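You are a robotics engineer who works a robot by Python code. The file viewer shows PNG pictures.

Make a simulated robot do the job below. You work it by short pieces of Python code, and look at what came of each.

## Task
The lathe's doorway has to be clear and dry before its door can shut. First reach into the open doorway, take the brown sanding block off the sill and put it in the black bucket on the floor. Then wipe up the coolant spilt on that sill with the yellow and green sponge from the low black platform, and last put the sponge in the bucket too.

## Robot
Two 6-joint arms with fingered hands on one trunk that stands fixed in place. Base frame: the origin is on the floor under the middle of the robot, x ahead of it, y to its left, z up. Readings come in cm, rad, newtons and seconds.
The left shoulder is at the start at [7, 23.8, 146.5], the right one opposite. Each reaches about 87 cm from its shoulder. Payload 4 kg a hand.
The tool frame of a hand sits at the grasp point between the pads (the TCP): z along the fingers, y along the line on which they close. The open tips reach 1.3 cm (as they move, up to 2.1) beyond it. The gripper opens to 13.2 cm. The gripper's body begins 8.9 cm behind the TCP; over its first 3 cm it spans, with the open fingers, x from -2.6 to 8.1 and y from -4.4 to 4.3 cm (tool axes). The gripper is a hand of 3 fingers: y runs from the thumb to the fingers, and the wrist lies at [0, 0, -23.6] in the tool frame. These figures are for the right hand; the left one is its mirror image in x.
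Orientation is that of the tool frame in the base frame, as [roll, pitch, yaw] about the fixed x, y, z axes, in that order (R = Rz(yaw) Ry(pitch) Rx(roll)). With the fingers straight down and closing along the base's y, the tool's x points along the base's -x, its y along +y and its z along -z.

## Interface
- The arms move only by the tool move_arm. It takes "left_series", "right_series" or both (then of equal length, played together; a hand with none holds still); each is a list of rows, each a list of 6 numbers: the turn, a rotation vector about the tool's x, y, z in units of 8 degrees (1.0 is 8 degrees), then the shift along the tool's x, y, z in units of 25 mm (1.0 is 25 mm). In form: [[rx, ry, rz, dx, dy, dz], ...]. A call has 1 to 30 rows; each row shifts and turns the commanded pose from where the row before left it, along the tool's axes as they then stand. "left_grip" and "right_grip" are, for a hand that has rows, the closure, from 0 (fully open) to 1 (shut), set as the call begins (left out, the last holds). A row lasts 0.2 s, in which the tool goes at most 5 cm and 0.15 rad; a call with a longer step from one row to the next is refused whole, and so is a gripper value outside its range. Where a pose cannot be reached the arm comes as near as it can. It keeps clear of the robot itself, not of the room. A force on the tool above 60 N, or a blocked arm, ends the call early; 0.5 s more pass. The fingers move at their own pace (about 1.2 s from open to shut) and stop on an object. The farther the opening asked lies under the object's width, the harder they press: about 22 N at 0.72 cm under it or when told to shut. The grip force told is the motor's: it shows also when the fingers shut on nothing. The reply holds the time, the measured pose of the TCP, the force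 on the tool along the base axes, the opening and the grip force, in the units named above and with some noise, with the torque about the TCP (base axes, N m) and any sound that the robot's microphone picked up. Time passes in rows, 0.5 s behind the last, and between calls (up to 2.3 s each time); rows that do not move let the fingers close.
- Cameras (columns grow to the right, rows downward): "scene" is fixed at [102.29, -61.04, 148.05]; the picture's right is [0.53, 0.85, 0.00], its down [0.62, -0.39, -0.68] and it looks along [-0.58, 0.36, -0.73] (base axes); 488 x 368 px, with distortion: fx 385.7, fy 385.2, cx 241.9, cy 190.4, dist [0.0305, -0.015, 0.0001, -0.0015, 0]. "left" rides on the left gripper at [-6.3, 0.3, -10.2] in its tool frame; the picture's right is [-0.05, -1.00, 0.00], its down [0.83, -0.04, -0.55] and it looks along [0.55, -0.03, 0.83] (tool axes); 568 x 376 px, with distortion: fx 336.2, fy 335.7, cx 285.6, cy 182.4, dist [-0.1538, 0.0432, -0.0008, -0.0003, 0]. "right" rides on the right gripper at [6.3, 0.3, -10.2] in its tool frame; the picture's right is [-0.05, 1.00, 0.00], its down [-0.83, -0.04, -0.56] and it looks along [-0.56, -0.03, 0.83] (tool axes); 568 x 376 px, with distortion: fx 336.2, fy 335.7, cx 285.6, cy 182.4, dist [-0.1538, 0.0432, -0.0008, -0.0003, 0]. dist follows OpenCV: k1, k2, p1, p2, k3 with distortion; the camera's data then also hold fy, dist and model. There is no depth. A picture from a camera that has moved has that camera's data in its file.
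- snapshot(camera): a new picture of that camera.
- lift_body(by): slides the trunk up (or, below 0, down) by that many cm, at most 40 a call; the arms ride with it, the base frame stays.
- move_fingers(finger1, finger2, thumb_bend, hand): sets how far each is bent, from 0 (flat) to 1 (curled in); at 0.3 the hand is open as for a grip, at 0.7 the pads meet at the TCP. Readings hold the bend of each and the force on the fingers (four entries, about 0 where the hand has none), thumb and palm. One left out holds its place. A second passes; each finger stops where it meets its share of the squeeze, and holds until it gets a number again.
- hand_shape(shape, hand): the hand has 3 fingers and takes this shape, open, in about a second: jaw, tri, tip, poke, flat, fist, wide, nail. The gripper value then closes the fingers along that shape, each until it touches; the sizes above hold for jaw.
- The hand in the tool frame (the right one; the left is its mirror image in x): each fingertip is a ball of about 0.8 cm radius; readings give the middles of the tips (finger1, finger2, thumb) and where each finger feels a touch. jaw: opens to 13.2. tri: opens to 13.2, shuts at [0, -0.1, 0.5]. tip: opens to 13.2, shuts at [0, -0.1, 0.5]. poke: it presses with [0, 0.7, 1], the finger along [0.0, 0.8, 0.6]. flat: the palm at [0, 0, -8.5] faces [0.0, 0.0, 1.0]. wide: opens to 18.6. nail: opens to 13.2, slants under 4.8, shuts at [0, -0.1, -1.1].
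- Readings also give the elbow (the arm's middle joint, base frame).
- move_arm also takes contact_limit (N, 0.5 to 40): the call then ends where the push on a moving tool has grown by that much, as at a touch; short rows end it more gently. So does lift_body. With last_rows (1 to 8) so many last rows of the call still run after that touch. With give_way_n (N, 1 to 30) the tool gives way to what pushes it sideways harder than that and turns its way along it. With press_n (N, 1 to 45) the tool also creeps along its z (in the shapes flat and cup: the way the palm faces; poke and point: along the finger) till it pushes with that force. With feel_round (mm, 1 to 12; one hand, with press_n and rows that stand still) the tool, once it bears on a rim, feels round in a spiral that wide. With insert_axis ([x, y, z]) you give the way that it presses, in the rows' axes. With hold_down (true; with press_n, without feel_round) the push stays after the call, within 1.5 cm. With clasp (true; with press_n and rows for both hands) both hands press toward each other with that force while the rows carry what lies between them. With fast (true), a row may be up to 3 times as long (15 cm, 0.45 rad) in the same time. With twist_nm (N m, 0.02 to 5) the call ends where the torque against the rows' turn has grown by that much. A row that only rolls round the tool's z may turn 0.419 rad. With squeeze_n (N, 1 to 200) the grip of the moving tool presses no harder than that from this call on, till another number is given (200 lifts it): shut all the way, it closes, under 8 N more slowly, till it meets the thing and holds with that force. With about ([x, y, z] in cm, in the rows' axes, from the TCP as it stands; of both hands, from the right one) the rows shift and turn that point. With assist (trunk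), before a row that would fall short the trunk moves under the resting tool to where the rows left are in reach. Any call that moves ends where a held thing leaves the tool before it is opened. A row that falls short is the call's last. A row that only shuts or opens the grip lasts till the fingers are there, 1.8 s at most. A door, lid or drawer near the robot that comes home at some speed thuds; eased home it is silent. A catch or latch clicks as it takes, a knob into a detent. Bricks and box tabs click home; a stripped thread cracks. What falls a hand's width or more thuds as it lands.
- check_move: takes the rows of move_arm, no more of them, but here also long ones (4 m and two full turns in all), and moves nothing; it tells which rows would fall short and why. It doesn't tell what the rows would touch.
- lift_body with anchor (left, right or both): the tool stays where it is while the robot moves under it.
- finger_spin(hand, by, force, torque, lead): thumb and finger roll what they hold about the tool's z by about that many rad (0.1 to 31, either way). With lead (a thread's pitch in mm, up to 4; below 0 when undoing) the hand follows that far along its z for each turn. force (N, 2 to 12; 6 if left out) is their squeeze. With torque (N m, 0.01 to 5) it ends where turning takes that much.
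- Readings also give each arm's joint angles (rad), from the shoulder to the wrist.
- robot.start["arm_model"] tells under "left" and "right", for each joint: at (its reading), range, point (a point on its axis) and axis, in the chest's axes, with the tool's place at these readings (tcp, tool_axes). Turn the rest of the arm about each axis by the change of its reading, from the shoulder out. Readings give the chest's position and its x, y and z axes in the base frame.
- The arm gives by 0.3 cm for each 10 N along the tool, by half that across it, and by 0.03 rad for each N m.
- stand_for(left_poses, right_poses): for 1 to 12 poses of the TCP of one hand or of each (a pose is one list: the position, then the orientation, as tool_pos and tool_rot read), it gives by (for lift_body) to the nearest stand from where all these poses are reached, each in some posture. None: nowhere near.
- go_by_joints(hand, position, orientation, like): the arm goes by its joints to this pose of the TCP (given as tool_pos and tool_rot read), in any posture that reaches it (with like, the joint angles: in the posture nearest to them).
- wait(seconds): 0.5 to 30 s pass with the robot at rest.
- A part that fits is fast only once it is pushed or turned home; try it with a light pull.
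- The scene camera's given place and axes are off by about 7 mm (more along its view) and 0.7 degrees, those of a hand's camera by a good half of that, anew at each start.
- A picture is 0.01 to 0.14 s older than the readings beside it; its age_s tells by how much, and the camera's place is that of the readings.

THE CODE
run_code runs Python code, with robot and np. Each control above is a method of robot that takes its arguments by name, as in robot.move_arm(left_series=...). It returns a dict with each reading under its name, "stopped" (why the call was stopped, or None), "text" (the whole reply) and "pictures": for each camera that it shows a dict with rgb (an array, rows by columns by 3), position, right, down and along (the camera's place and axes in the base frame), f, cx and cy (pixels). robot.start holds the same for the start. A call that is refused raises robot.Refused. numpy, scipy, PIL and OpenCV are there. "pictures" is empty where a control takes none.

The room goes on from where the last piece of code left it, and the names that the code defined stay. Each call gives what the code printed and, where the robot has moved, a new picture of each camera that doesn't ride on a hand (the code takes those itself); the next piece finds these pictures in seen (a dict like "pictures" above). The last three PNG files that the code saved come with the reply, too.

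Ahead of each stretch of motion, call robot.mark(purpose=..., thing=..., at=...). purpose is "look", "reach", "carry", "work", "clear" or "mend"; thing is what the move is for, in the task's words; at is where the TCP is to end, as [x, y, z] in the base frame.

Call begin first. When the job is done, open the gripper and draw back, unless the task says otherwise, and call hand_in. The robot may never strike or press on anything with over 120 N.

Request:
begin()

```text
The code runs in /workdir/runs/start0.
clock: 0.0
left_tool_pos: [54.43, 23.81, 99.98]
left_tool_rot: [-3.141, 0.0, -3.14]
left_contact_force: [0.8, -0.6, 1.0]
left_wrist_torque: [0.01, 0.02, -0.01]
left_gripper_width: 13.18
left_finger_force: 0.0
left_shape: jaw
left_bend: [0.3, 0.3, 0.3]
left_finger forces: [0.1, 0.0, 0.0, 0.0, 0.0, 0.0]
left_fingertips: [[-1.19, 7.42, 0.52], [1.23, 7.42, 0.48], [0.0, -7.54, 0.4]]
left_joint angles: [0.429, 0.0, 0.0, 1.401, 0.0, -1.831, 1.573]
left_elbow: [23.03, 23.72, 118.63]
right_tool_pos: [20.3, -23.53, 100.07]
right_tool_rot: [3.141, -0.002, -3.141]
right_contact_force: [-0.2, 0.0, -0.1]
right_wrist_torque: [-0.01, 0.01, 0.03]
right_gripper_width: 13.2
right_finger_force: 0.1
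right_shape: jaw
right_bend: [0.3, 0.3, 0.3]
right_finger forces: [0.1, 0.0, 0.0, 0.0, 0.0, 0.0]
right_fingertips: [[1.21, 7.41, 0.48], [-1.22, 7.42, 0.52], [-0.02, -7.53, 0.41]]
right_joint angles: [-0.702, -0.021, 0.0, 2.484, -0.016, -1.782, -1.588]
right_elbow: [-11.63, -23.07, 119.86]
trunk travel left (down, up): [-91.0, 3.0]
chest position: [0.19, -0.02, 146.43]
chest axes: [[1.0, 0.0, -0.0014], [0.0, 1.0, 0.0], [0.0014, 0.0, 1.0]]
at 0 s; pictures: scene
```

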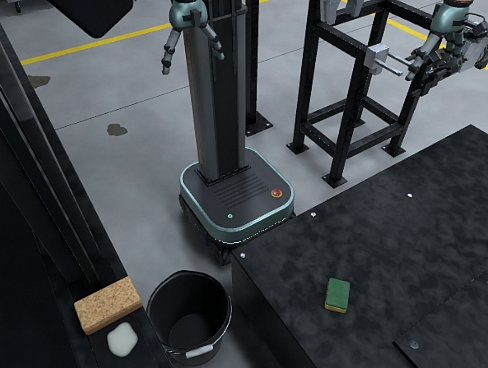

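```python
from PIL import Image
import cv2, json
print(robot.start.keys())
print(json.dumps(robot.start["arm_model"], default=str))
def save(p,name,scale=2):
    im=Image.fromarray(np.asarray(p['rgb']).astype(np.uint8))
    im=im.resize((im.width*scale,im.height*scale),Image.LANCZOS)
    im.save(name)
P0={}
for c in ['scene','left','right']:
    r=robot.snapshot(camera=c)
    p=r['pictures'][c]
    P0[c]=p
    print(c,{k:v for k,v in p.items() if k!='rgb'})
    save(p,c+'0.png',3 if c=='scene' else 2)
```

```text
dict_keys(['stopped', 'text', 'clock', 'left_tool_pos', 'left_tool_rot', 'left_contact_force', 'left_wrist_torque', 'left_gripper_width', 'left_finger_force', 'left_shape', 'left_bend', 'left_finger forces', 'left_fingertips', 'left_joint angles', 'left_elbow', 'right_tool_pos', 'right_tool_rot', 'right_contact_force', 'right_wrist_torque', 'right_gripper_width', 'right_finger_force', 'right_shape', 'right_bend', 'right_finger forces', 'right_fingertips', 'right_joint angles', 'right_elbow', 'trunk travel left (down, up)', 'chest position', 'chest axes', 'pictures', 'arm_model'])
{"left": {"at": [0.42883, 0.00035, 0.0, 1.40202, 0.00035, -1.83033, 1.57184], "range": [[-1.15192, 2.96706], [-0.40143, 2.56563], [0.0, 0.0], [0.03491, 2.51327], [-2.86234, 2.86234], [-2.00713, 2.00713], [-3.00197, 3.00197]], "point": [[6.8, 16.78, 0.05], [6.8, 23.76, 0.05], [10.81, 23.77, -8.69], [22.88, 23.77, -27.83], [33.41, 23.77, -28.11], [54.13, 23.78, -22.57], [54.14, 23.77, -28.07]], "axis": [[0.0, -1.0, 0.0], [0.9089, 0.0, 0.417], [0.0, 0.0, 0.0], [0.0001, -1.0, -0.0003], [-0.966, 0.0, -0.2584], [0.0, -1.0, 0.0001], [-0.0018, 0.0001, 1.0]], "slides": [false, false, false, false, false, false, false], "tcp": [54.17, 23.77, -46.21], "tool_axes": [[-1.0, -0.0011, -0.0018], [-0.0011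, 1.0, -0.0001], [0.0018, -0.0001, -1.0]]}, "right": {"at": [-0.70127, -0.02112, 0.0, 2.48448, -0.01623, -1.78268, -1.58773], "range": [[-1.15192, 2.96706], [-0.40143, 2.56563], [0.0, 0.0], [0.03491, 2.51327], [-2.86234, 2.86234], [-2.00713, 2.00713], [-3.00197, 3.00197]], "point": [[6.8, -16.79, 0.05], [6.8, -23.77, 0.05], [0.6, -23.57, -7.3], [-11.56, -23.1, -26.39], [-1.06, -23.23, -27.17], [19.9, -23.58, -22.62], [19.91, -23.58, -28.12]], "axis": [[0.0, -1.0, 0.0], [-0.7649, 0.0, 0.6441], [0.0, 0.0, 0.0], [-0.0135, -0.9998, -0.0161], [0.9771, -0.0167, 0.212], [-0.017, -0.9999, -0.0002], [0.0018, 0.0001, -1.0]], "slides": [false, false, false, false, false, false, false], "tcp": [19.95, -23.58, -46.26], "tool_axes": [[-1.0, 0.0, -0.0018], [0.0, 1.0, 0.0001], [0.0018, 0.0001, -1.0]]}}
scene {'position': array([102.29, -61.04, 148.05]), 'right': array([0.5314, 0.8471, 0.    ]), 'down': array([ 0.6192, -0.3884, -0.6825]), 'along': array([-0.5782,  0.3627, -0.7309]), 'f': 385.7, 'cx': 241.9, 'cy': 190.4, 'fy': 385.2, 'dist': array([ 0.0305, -0.015 ,  0.0001, -0.0015,  0.    ]), 'model': 'radial', 'age_s': 0.107}
left {'position': array([ 60.63,  24.18, 110.22]), 'right': array([ 0.0542, -0.9985,  0.0015]), 'down': array([-0.8294, -0.0441,  0.5568]), 'along': array([-0.5559, -0.0315, -0.8306]), 'f': 336.2, 'cx': 285.6, 'cy': 182.4, 'fy': 335.7, 'dist': array([-0.1538,  0.0432, -0.0008, -0.0003,  0.    ]), 'model': 'radial', 'age_s': 0.107}
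right {'position': array([ 13.93, -23.11, 110.17]), 'right': array([5.160e-02, 9.986e-01, 4.000e-04]), 'down': array([ 0.8312, -0.0433,  0.5543]), 'along': array([ 0.5535, -0.0283, -0.8324]), 'f': 336.2, 'cx': 285.6, 'cy': 182.4, 'fy': 335.7, 'dist': array([-0.1538,  0.0432, -0.0008, -0.0003,  0.    ]), 'model': 'radial', 'age_s': 0.112}
at 0 s; pictures: scene0.png, left0.png, right0.png
```

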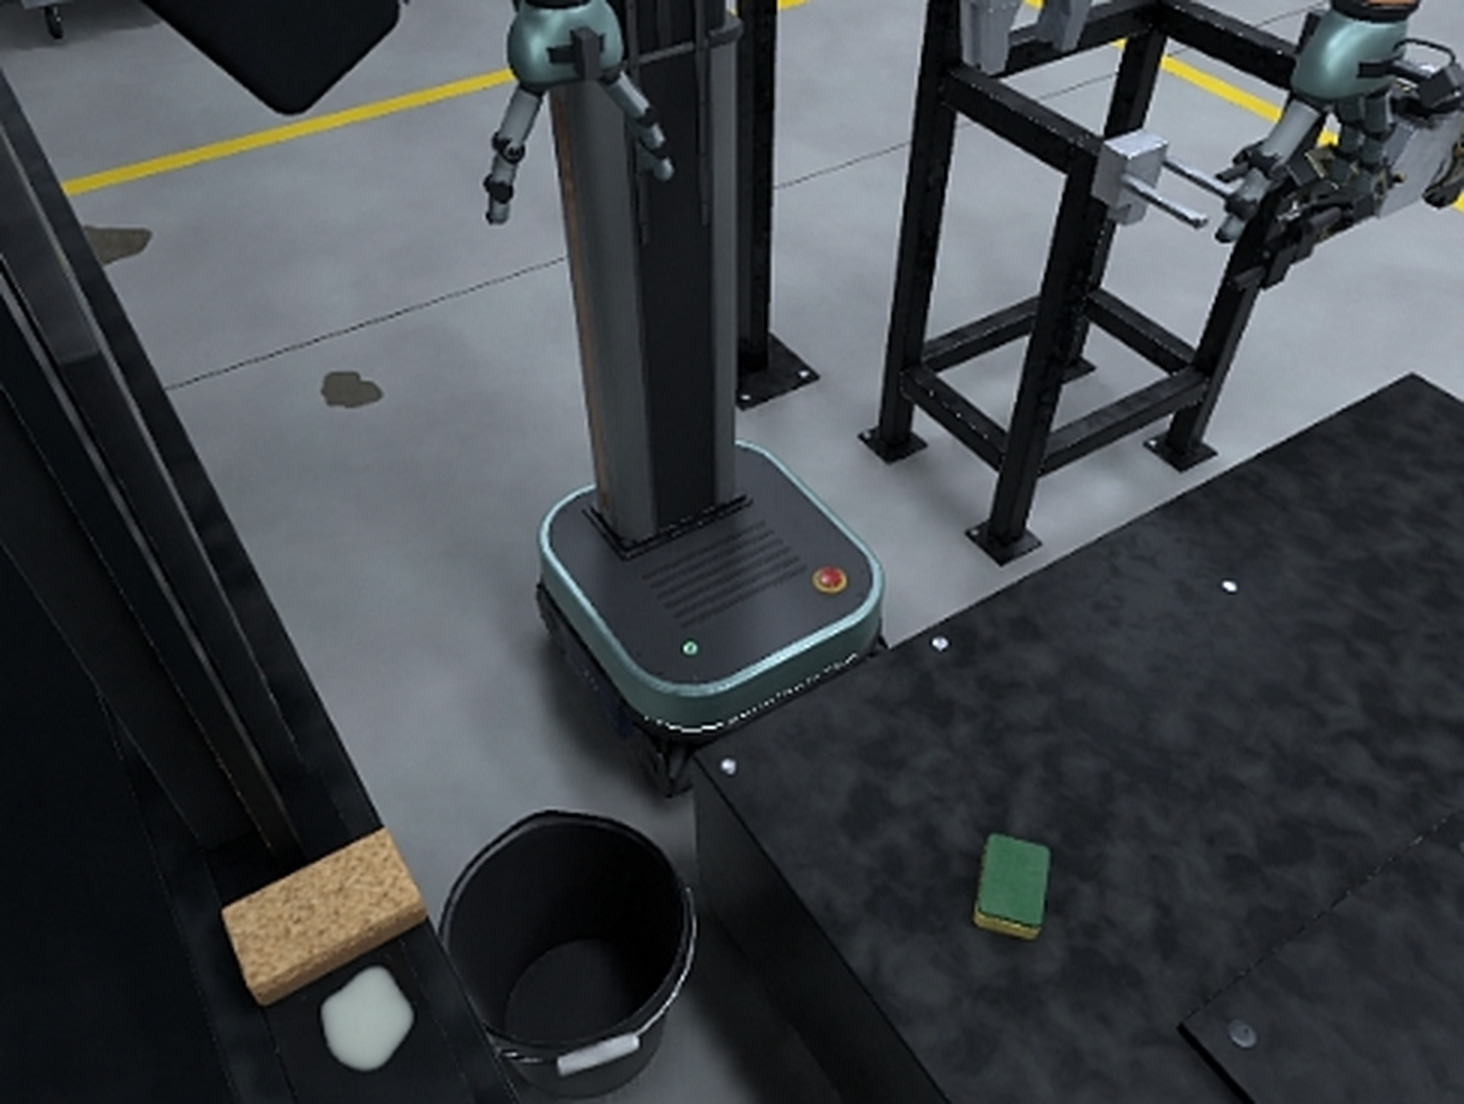

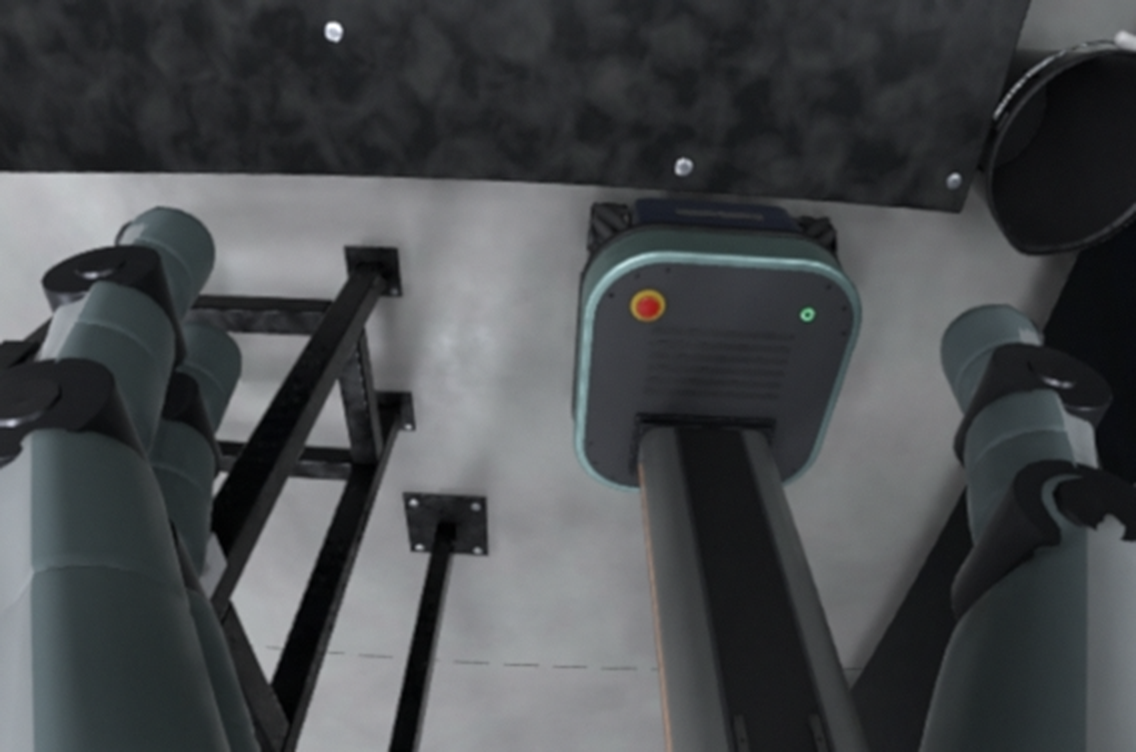

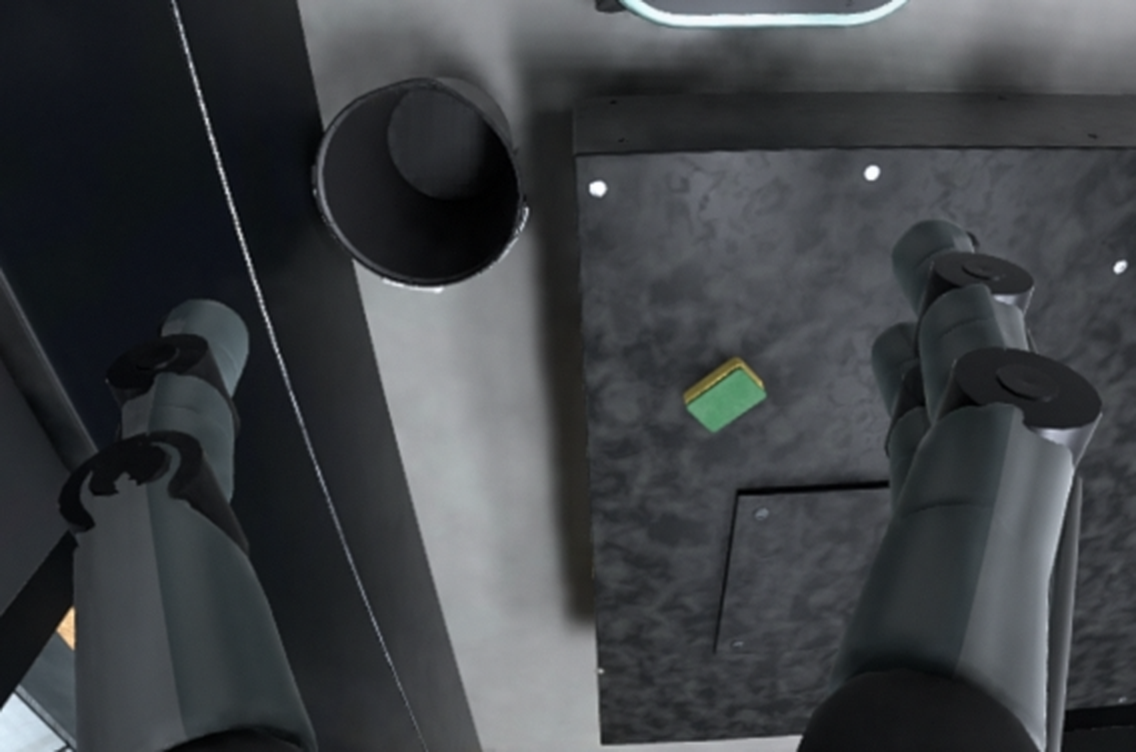

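```python
def K(p): return np.array([[p['f'],0,p['cx']],[0,p['fy'],p['cy']],[0,0,1.]])
def RC(p): return np.array([p['right'],p['down'],p['along']]).T
def ray(p,u,v):
    x=cv2.undistortPoints(np.array([[[u,v]]],float),K(p),np.array(p['dist'],float))[0,0]
    d=RC(p)@np.array([x[0],x[1],1.]); return np.array(p['position'],float),d/np.linalg.norm(d)
def onz(p,u,v,z):
    o,d=ray(p,u,v); return o+d*(z-o[2])/d[2]
def proj(p,X):
    X=np.atleast_2d(np.array(X,float)); Y=(X-p['position'])@RC(p)
    return cv2.projectPoints(Y,np.zeros(3),np.zeros(3),K(p),np.array(p['dist'],float))[0][:,0]
def tri(*obs):
    A=np.zeros((3,3));b=np.zeros(3);rs=[]
    for p,u,v in obs:
        o,d=ray(p,u,v);M=np.eye(3)-np.outer(d,d);A+=M;b+=M@o;rs.append((o,M))
    X=np.linalg.solve(A,b)
    return X.round(2),[round(float(np.linalg.norm(M@(X-o))),2) for o,M in rs]
def crop(p,box,name,scale=6,gamma=1.0,grid=True):
    from PIL import ImageDraw
    a=np.asarray(p['rgb']).astype(float)
    a=(255*(a/255)**gamma).astype(np.uint8)
    im=Image.fromarray(a).crop(box); im=im.resize((im.width*scale,im.height*scale),Image.BICUBIC)
    if grid:
        d=ImageDraw.Draw(im)
        st=10 if scale>=5 else 20
        for u in range((box[0]//st+1)*st,box[2],st):
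            x=(u-box[0]+.5)*scale; d.line([(x,0),(x,6)],fill=(255,255,0)); d.text((x-8,8),str(u),fill=(255,255,0))
        for v in range((box[1]//st+1)*st,box[3],st):
            y=(v-box[1]+.5)*scale; d.line([(0,y),(6,y)],fill=(255,255,0)); d.text((8,y-5),str(v),fill=(255,255,0))
    im.save(name)
S,L,R=P0['scene'],P0['left'],P0['right']
f3=lambda x:(x+.5)/3-.5
f2=lambda x:(x+.5)/2-.5
print('bolt1',tri((S,f3(729),f3(766)),(L,f2(954),f2(181)),(R,f2(598),f2(188))))
print('bolt2',tri((S,f3(939),f3(643)),(L,f2(684),f2(166)),(R,f2(871),f2(172))))
print('bolt3',tri((S,f3(1229),f3(586)),(L,f2(334),f2(32)),(R,f2(1120),f2(267))))
print('sponge top',tri((S,f3(1015),f3(880)),(R,f2(726),f2(399))))
print('bucket handle',tri((S,f3(598),f3(1054)),(R,f2(413),f2(286))))
crop(S,(0,150,200,368),'a.png',6,0.5)
crop(R,(0,0,284,376),'b.png',4,0.5)
crop(S,(0,0,244,368),'c.png',4,0.5)
```

```text
bolt1 (array([ 39.53, -21.64,  36.39]), [0.26, 0.52, 0.52])
bolt2 (array([38.38, 10.29, 36.18]), [0.24, 0.28, 0.19])
bolt3 (array([51.21, 47.94, 36.57]), [0.35, 0.27, 0.38])
sponge top (array([68.37, -4.85, 38.34]), [0.33, 0.33])
bucket handle (array([ 56.01, -47.92,  24.67]), [0.05, 0.05])
at 0 s; pictures: a.png, b.png, c.png
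```

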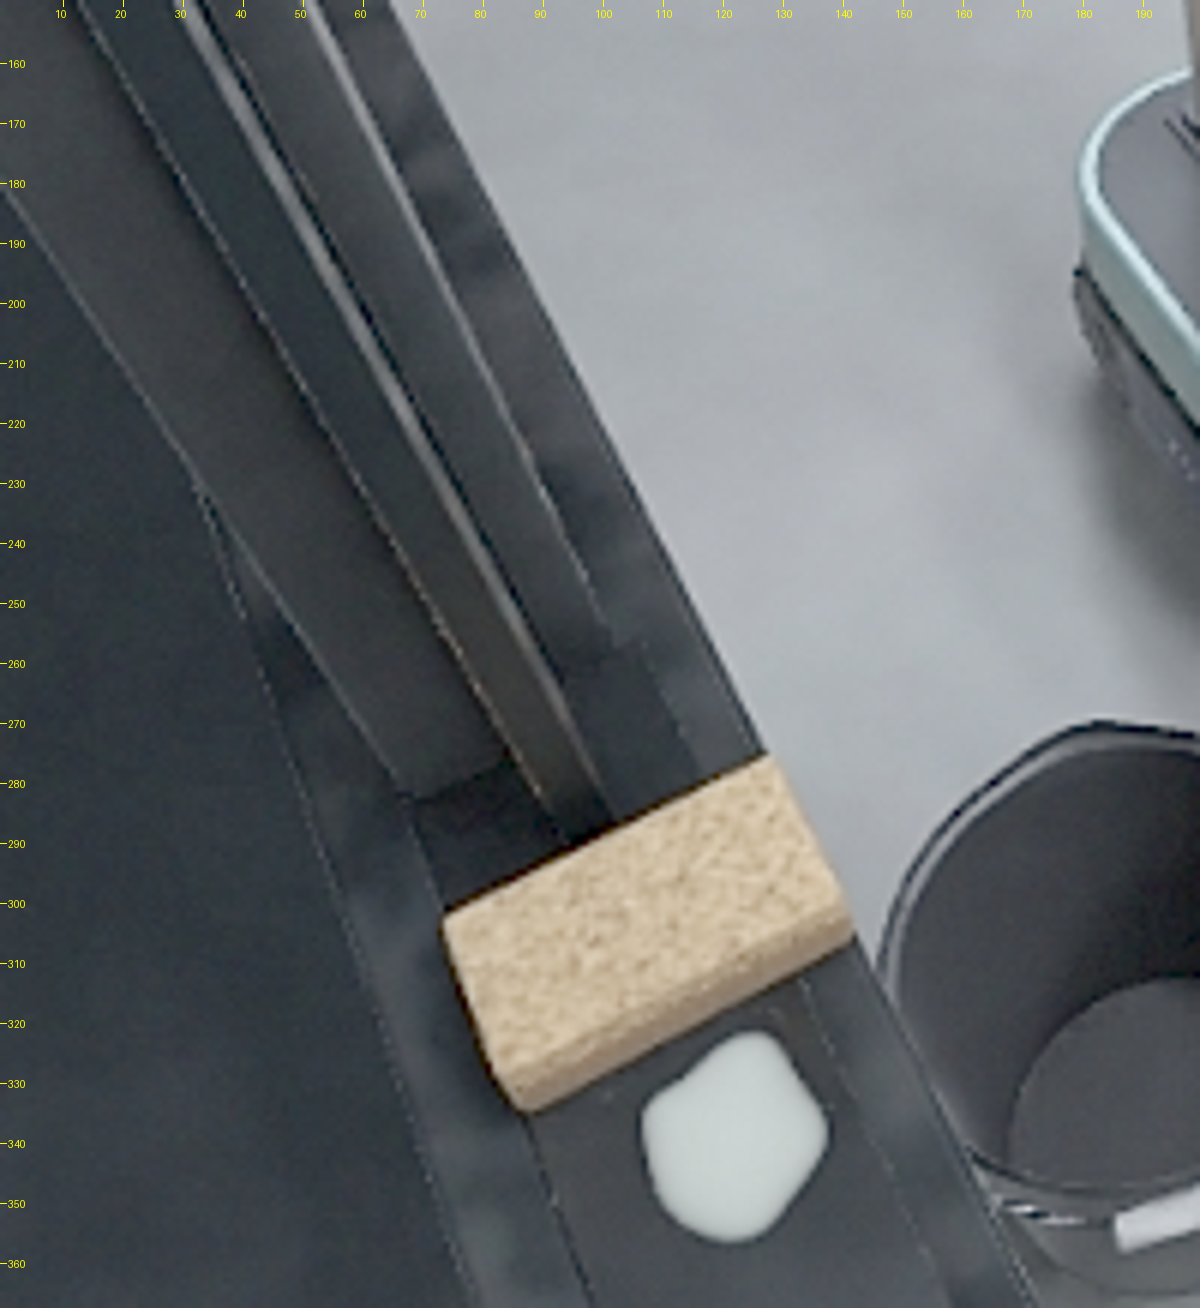

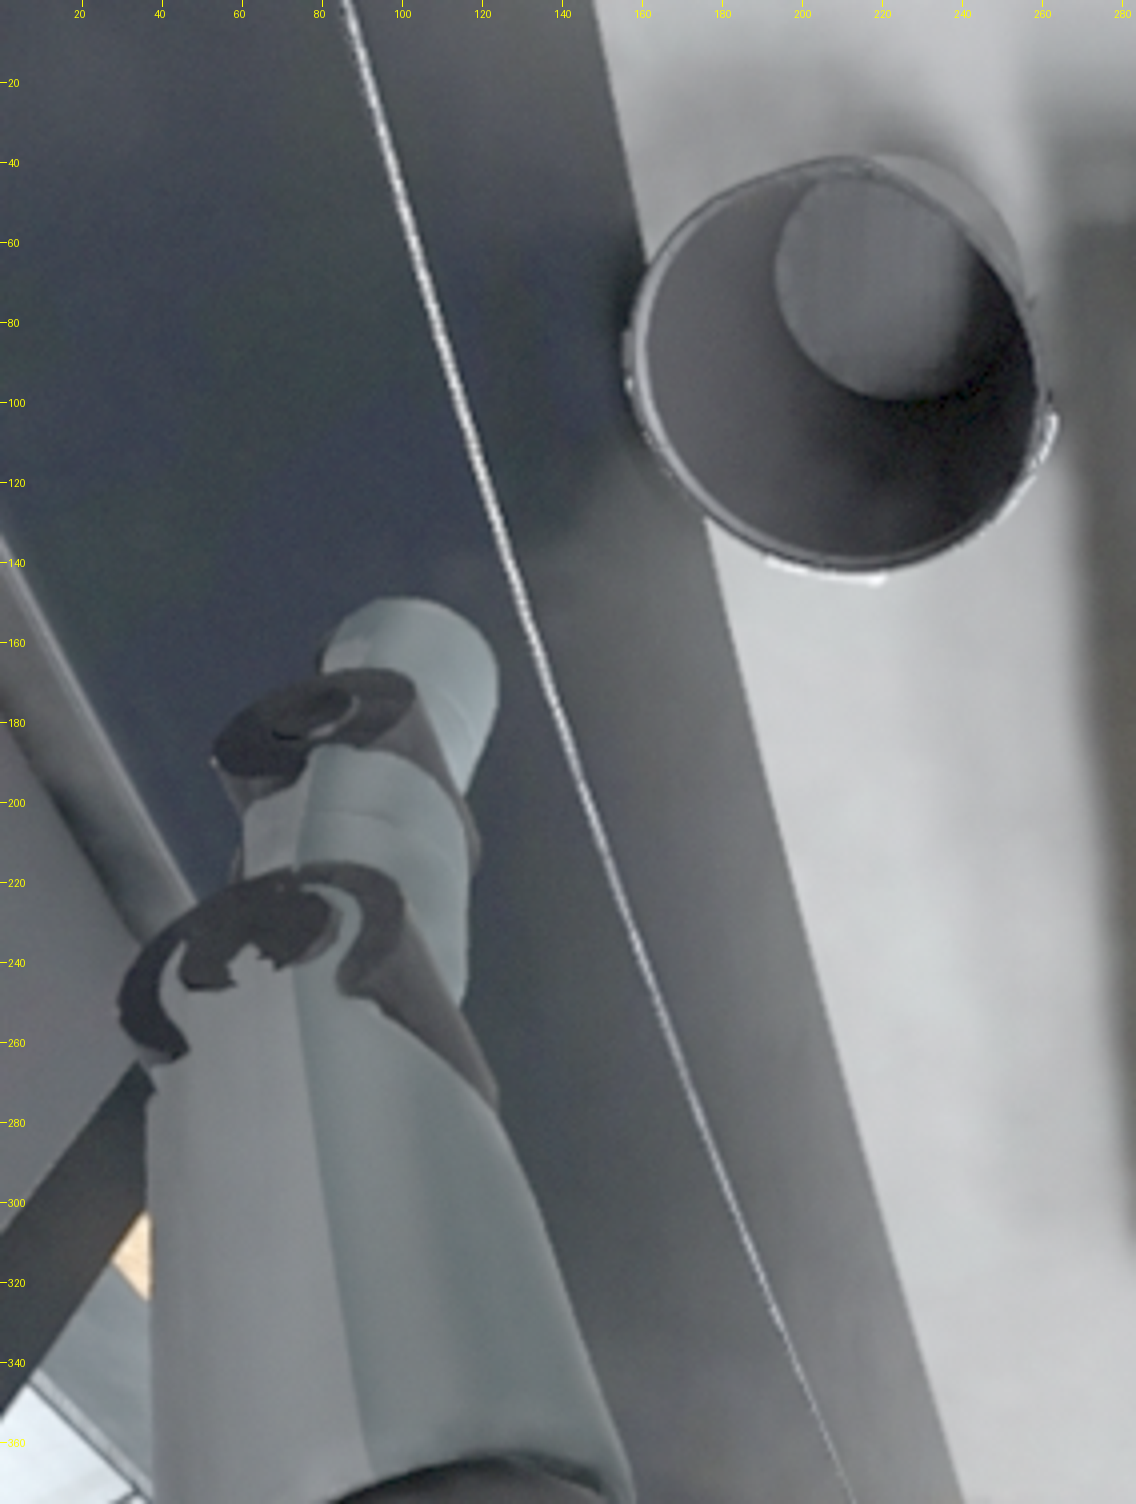

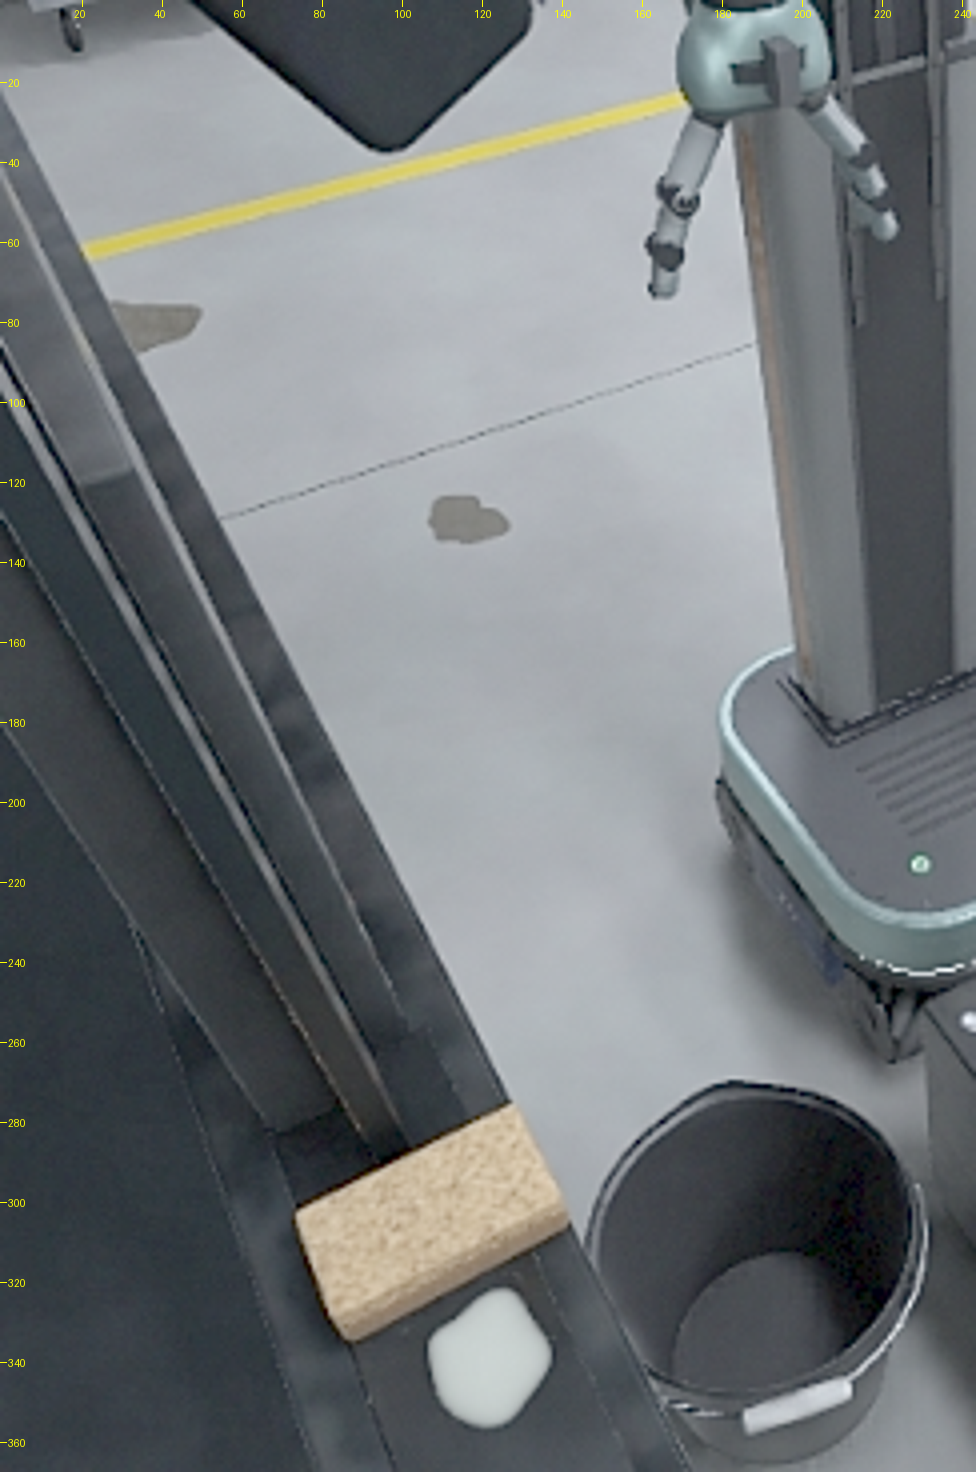

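```python
for uv in [(149,0),(160,62),(177,130),(205,250),(240,374)]:
    print('floor edge',onz(R,*uv,0).round(1))
for z in [70,75,80,85,90,95,100]:
    print(z,'edge',[onz(S,*uv,z).round(1)[:2] for uv in [(0,22),(65,150),(128,275),(172,367)]],
     '\n   block',[onz(S,*uv,z).round(1)[:2] for uv in [(73.5,302.5),(127.5,275),(141,300),(83,329)]], '\n  Rblock',onz(R,28,314,z).round(1),onz(R,36,302,z).round(1),onz(R,37,324,z).round(1))
crop(R,(0,230,100,376),'a.png',9,0.6)
crop(L,(420,0,568,376),'b.png',4,0.5)
```

```text
floor edge [ 18.4 -64.9   0. ]
floor edge [ 37.6 -65.6   0. ]
floor edge [ 62.3 -65.    0. ]
floor edge [122.9 -66.    0. ]
floor edge [245.7 -66.8   0. ]
70 edge [array([-107.4,  -59.8]), array([ -2.3, -58.9]), array([ 49.2, -58.5]), array([ 72.9, -58.5])] 
   block [array([ 49.3, -70.8]), array([ 49.1, -58.6]), array([ 56.6, -58.3]), array([ 56.3, -70.8])] 
  Rblock [ 73.5 -84.6  70. ] [ 69.  -79.9  70. ] [ 77.4 -84.4  70. ]
75 edge [array([-94. , -59.9]), array([  4.4, -59.1]), array([ 52.6, -58.6]), array([ 74.8, -58.7])] 
   block [array([ 52.7, -70.2]), array([ 52.5, -58.7]), array([ 59.5, -58.5]), array([ 59.2, -70.1])] 
  Rblock [ 66.1 -77.   75. ] [ 62.1 -72.9  75. ] [ 69.5 -76.8  75. ]
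80 edge [array([-80.5, -59.9]), array([ 11.1, -59.2]), array([ 56. , -58.8]), array([ 76.7, -58.8])] 
   block [array([ 56.1, -69.5]), array([ 55.9, -58.9]), array([ 62.4, -58.7]), array([ 62.2, -69.5])] 
  Rblock [ 58.7 -69.3  80. ] [ 55.3 -65.8  80. ] [ 61.6 -69.2  80. ]
85 edge [array([-67.1, -60. ]), array([ 17.8, -59.3]), array([ 59.4, -59. ]), array([ 78.6, -59. ])] 
   block [array([ 59.5, -68.9]), array([ 59.3, -59. ]), array([ 65.4, -58.8]), array([ 65.1, -68.9])] 
  Rblock [ 51.3 -61.7  85. ] [ 48.4 -58.7  85. ] [ 53.7 -61.5  85. ]
90 edge [array([-53.7, -60.1]), array([ 24.5, -59.5]), array([ 62.8, -59.1]), array([ 80.5, -59.2])] 
   block [array([ 62.9, -68.3]), array([ 62.7, -59.2]), array([ 68.3, -59. ]), array([ 68.1, -68.3])] 
  Rblock [ 43.9 -54.   90. ] [ 41.6 -51.6  90. ] [ 45.8 -53.9  90. ]
95 edge [array([-40.2, -60.2]), array([ 31.2, -59.6]), array([ 66.2, -59.3]), array([ 82.3, -59.3])] 
   block [array([ 66.3, -67.7]), array([ 66.1, -59.4]), array([ 71.2, -59.2]), array([ 71. , -67.6])] 
  Rblock [ 36.4 -46.3  95. ] [ 34.7 -44.6  95. ] [ 37.9 -46.3  95. ]
100 edge [array([-26.8, -60.3]), array([ 37.9, -59.8]), array([ 69.6, -59.5]), array([ 84.2, -59.5])] 
   block [array([ 69.7, -67. ]), array([ 69.6, -59.5]), array([ 74.2, -59.4]), array([ 74., -67.])] 
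  Rblock [ 29.  -38.7 100. ] [ 27.9 -37.5 100. ] [ 30.  -38.6 100. ]
at 0 s; pictures: a.png, b.png
```

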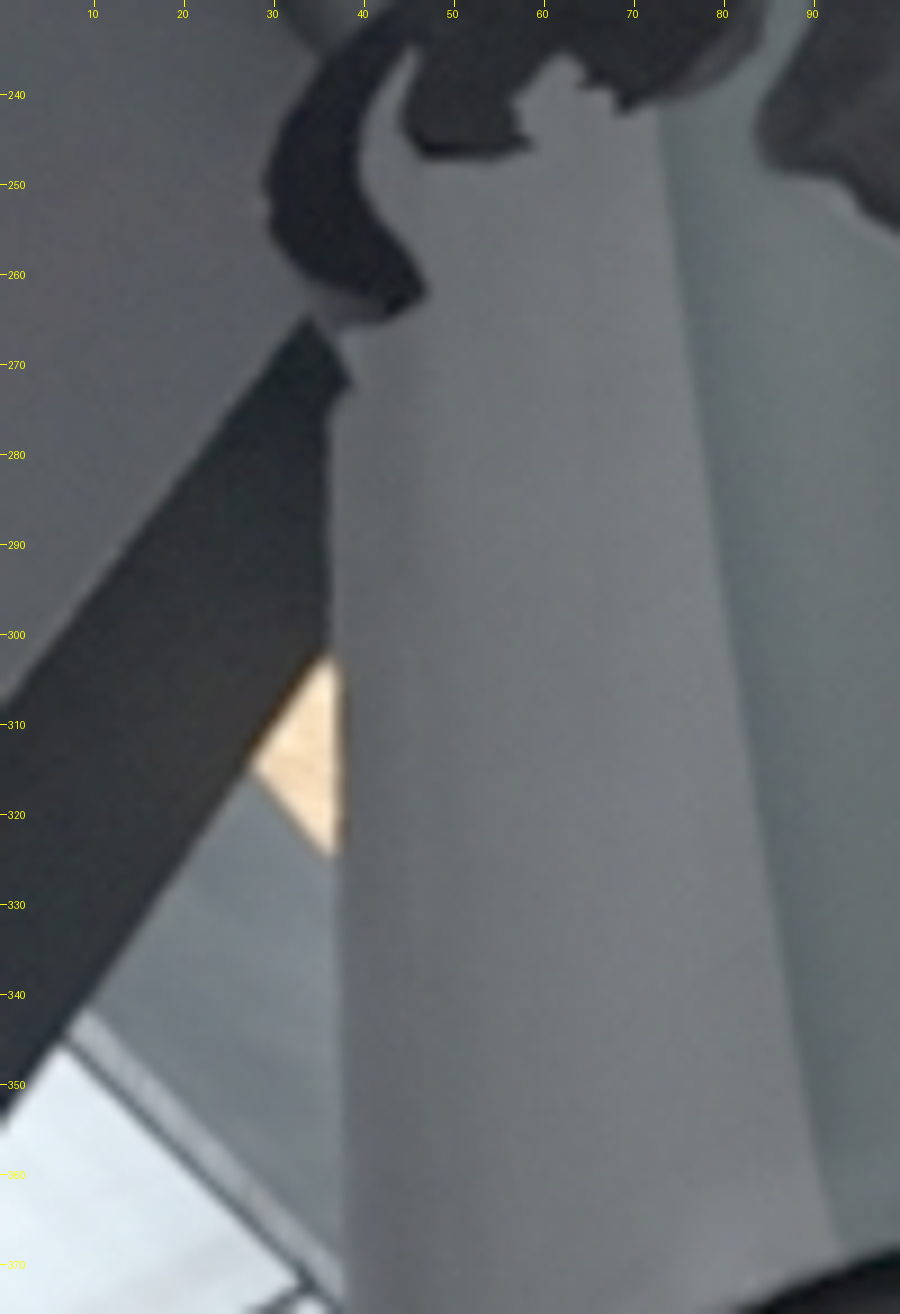

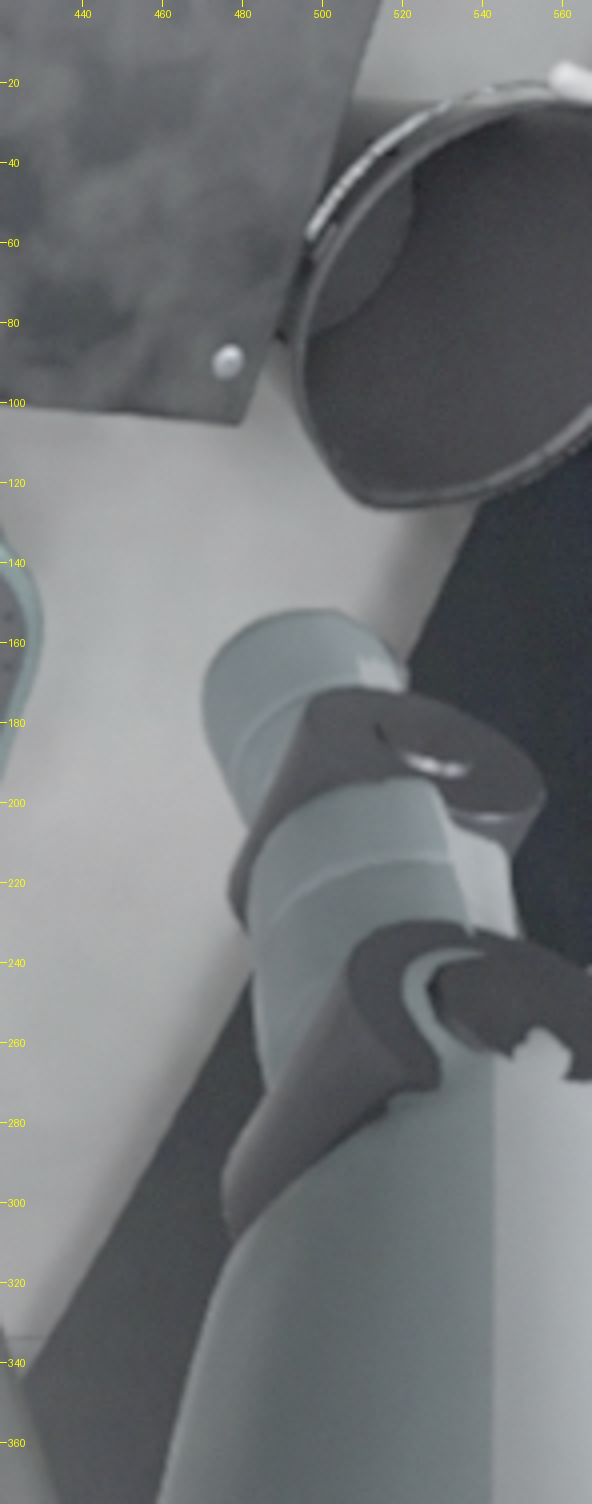

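```python
print('panel ray')
for z in [120,115,110,105,100,90,80,60]:
    print(z,[onz(S,*uv,z).round(1)[:2] for uv in [(97,37),(48,0),(132,8)]])
zs=77
for n,uv in dict(jamb1=(68,283),jamb2=(85,277),jamb3=(95,289),jamb4=(103,286),d1=(93,262),d2=(102,255),sill_in=(88,335),sill_in2=(99,367),sill_out=(133,312),sill_out2=(157,367),wall_in=(79,367),wall_in2=(33,232),edge=(172,367),pudL=(106.5,337),pudT=(125,321),pudR=(137.5,338),pudB=(122,356.5),blkb1=(87,335),blkb2=(142,306)).items():
    print(n,onz(S,*uv,zs).round(1))
# bucket rim
rimR=[(160,90),(168,62),(190,44),(212,39),(240,55),(256,80),(259,105),(243,133),(215,142),(180,131),(164,110)]
rimS=[(147,312),(155,290),(170,276),(184,270),(210,276),(225,293),(229,312),(222,332),(208,343),(190,348),(168,345)]
def circ(P):
    P=np.array(P)[:,:2];A=np.c_[2*P,np.ones(len(P))];s=np.linalg.lstsq(A,(P**2).sum(1),rcond=None)[0];return s[:2].round(1),np.sqrt(s[2]+s[0]**2+s[1]**2).round(1)
for z in [24,26,28,30,32]:
    print(z,circ([onz(R,*uv,z) for uv in rimR]),circ([onz(S,*uv,z) for uv in rimS]))
crop(S,(310,265,370,325),'a.png',14,0.8)
crop(R,(335,170,395,230),'b.png',14,0.8)
crop(S,(30,200,150,335),'c.png',9,0.4)
```

```text
panel ray
120 [array([ 40.3, -48.8]), array([ 21.6, -51.7]), array([ 32.7, -40.1])]
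115 [array([ 29.2, -46.6]), array([  7.2, -50. ]), array([ 20.3, -36.4])]
110 [array([ 18.2, -44.5]), array([ -7.1, -48.4]), array([  7.8, -32.7])]
105 [array([  7.1, -42.3]), array([-21.5, -46.7]), array([ -4.6, -28.9])]
100 [array([ -4. , -40.1]), array([-35.9, -45. ]), array([-17. , -25.2])]
90 [array([-26.1, -35.8]), array([-64.7, -41.7]), array([-41.8, -17.7])]
80 [array([-48.2, -31.4]), array([-93.4, -38.4]), array([-66.6, -10.3])]
60 [array([-92.4, -22.7]), array([-151. ,  -31.7]), array([-116.3,    4.6])]
jamb1 [ 49.2 -69.7  77. ]
jamb2 [ 49.6 -66.3  77. ]
jamb3 [ 53.5 -65.5  77. ]
jamb4 [ 53.7 -63.9  77. ]
d1 [ 46.9 -63.8  77. ]
d2 [ 46.2 -61.7  77. ]
sill_in [ 62.  -69.4  77. ]
sill_in2 [ 68.7 -69.5  77. ]
sill_out [ 62.2 -60.8  77. ]
sill_out2 [ 74.2 -61.   77. ]
wall_in [ 66.8 -72.4  77. ]
wall_in2 [ 31.9 -72.8  77. ]
edge [ 75.6 -58.7  77. ]
pudL [ 64.2 -66.7  77. ]
pudT [ 63.1 -62.7  77. ]
pudR [ 67.5 -61.9  77. ]
pudB [ 69.2 -65.5  77. ]
blkb1 [ 62.  -69.6  77. ]
blkb2 [ 62.  -58.9  77. ]
24 (array([ 42.3, -44.9]), np.float64(13.8)) (array([ 40.7, -44. ]), np.float64(14.1))
26 (array([ 41.6, -44.4]), np.float64(13.5)) (array([ 41.7, -44.3]), np.float64(13.9))
28 (array([ 40.9, -43.9]), np.float64(13.2)) (array([ 42.7, -44.6]), np.float64(13.7))
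30 (array([ 40.3, -43.4]), np.float64(12.8)) (array([ 43.7, -44.8]), np.float64(13.4))
32 (array([ 39.6, -42.9]), np.float64(12.5)) (array([ 44.7, -45.1]), np.float64(13.2))
at 0 s; pictures: a.png, b.png, c.png
```

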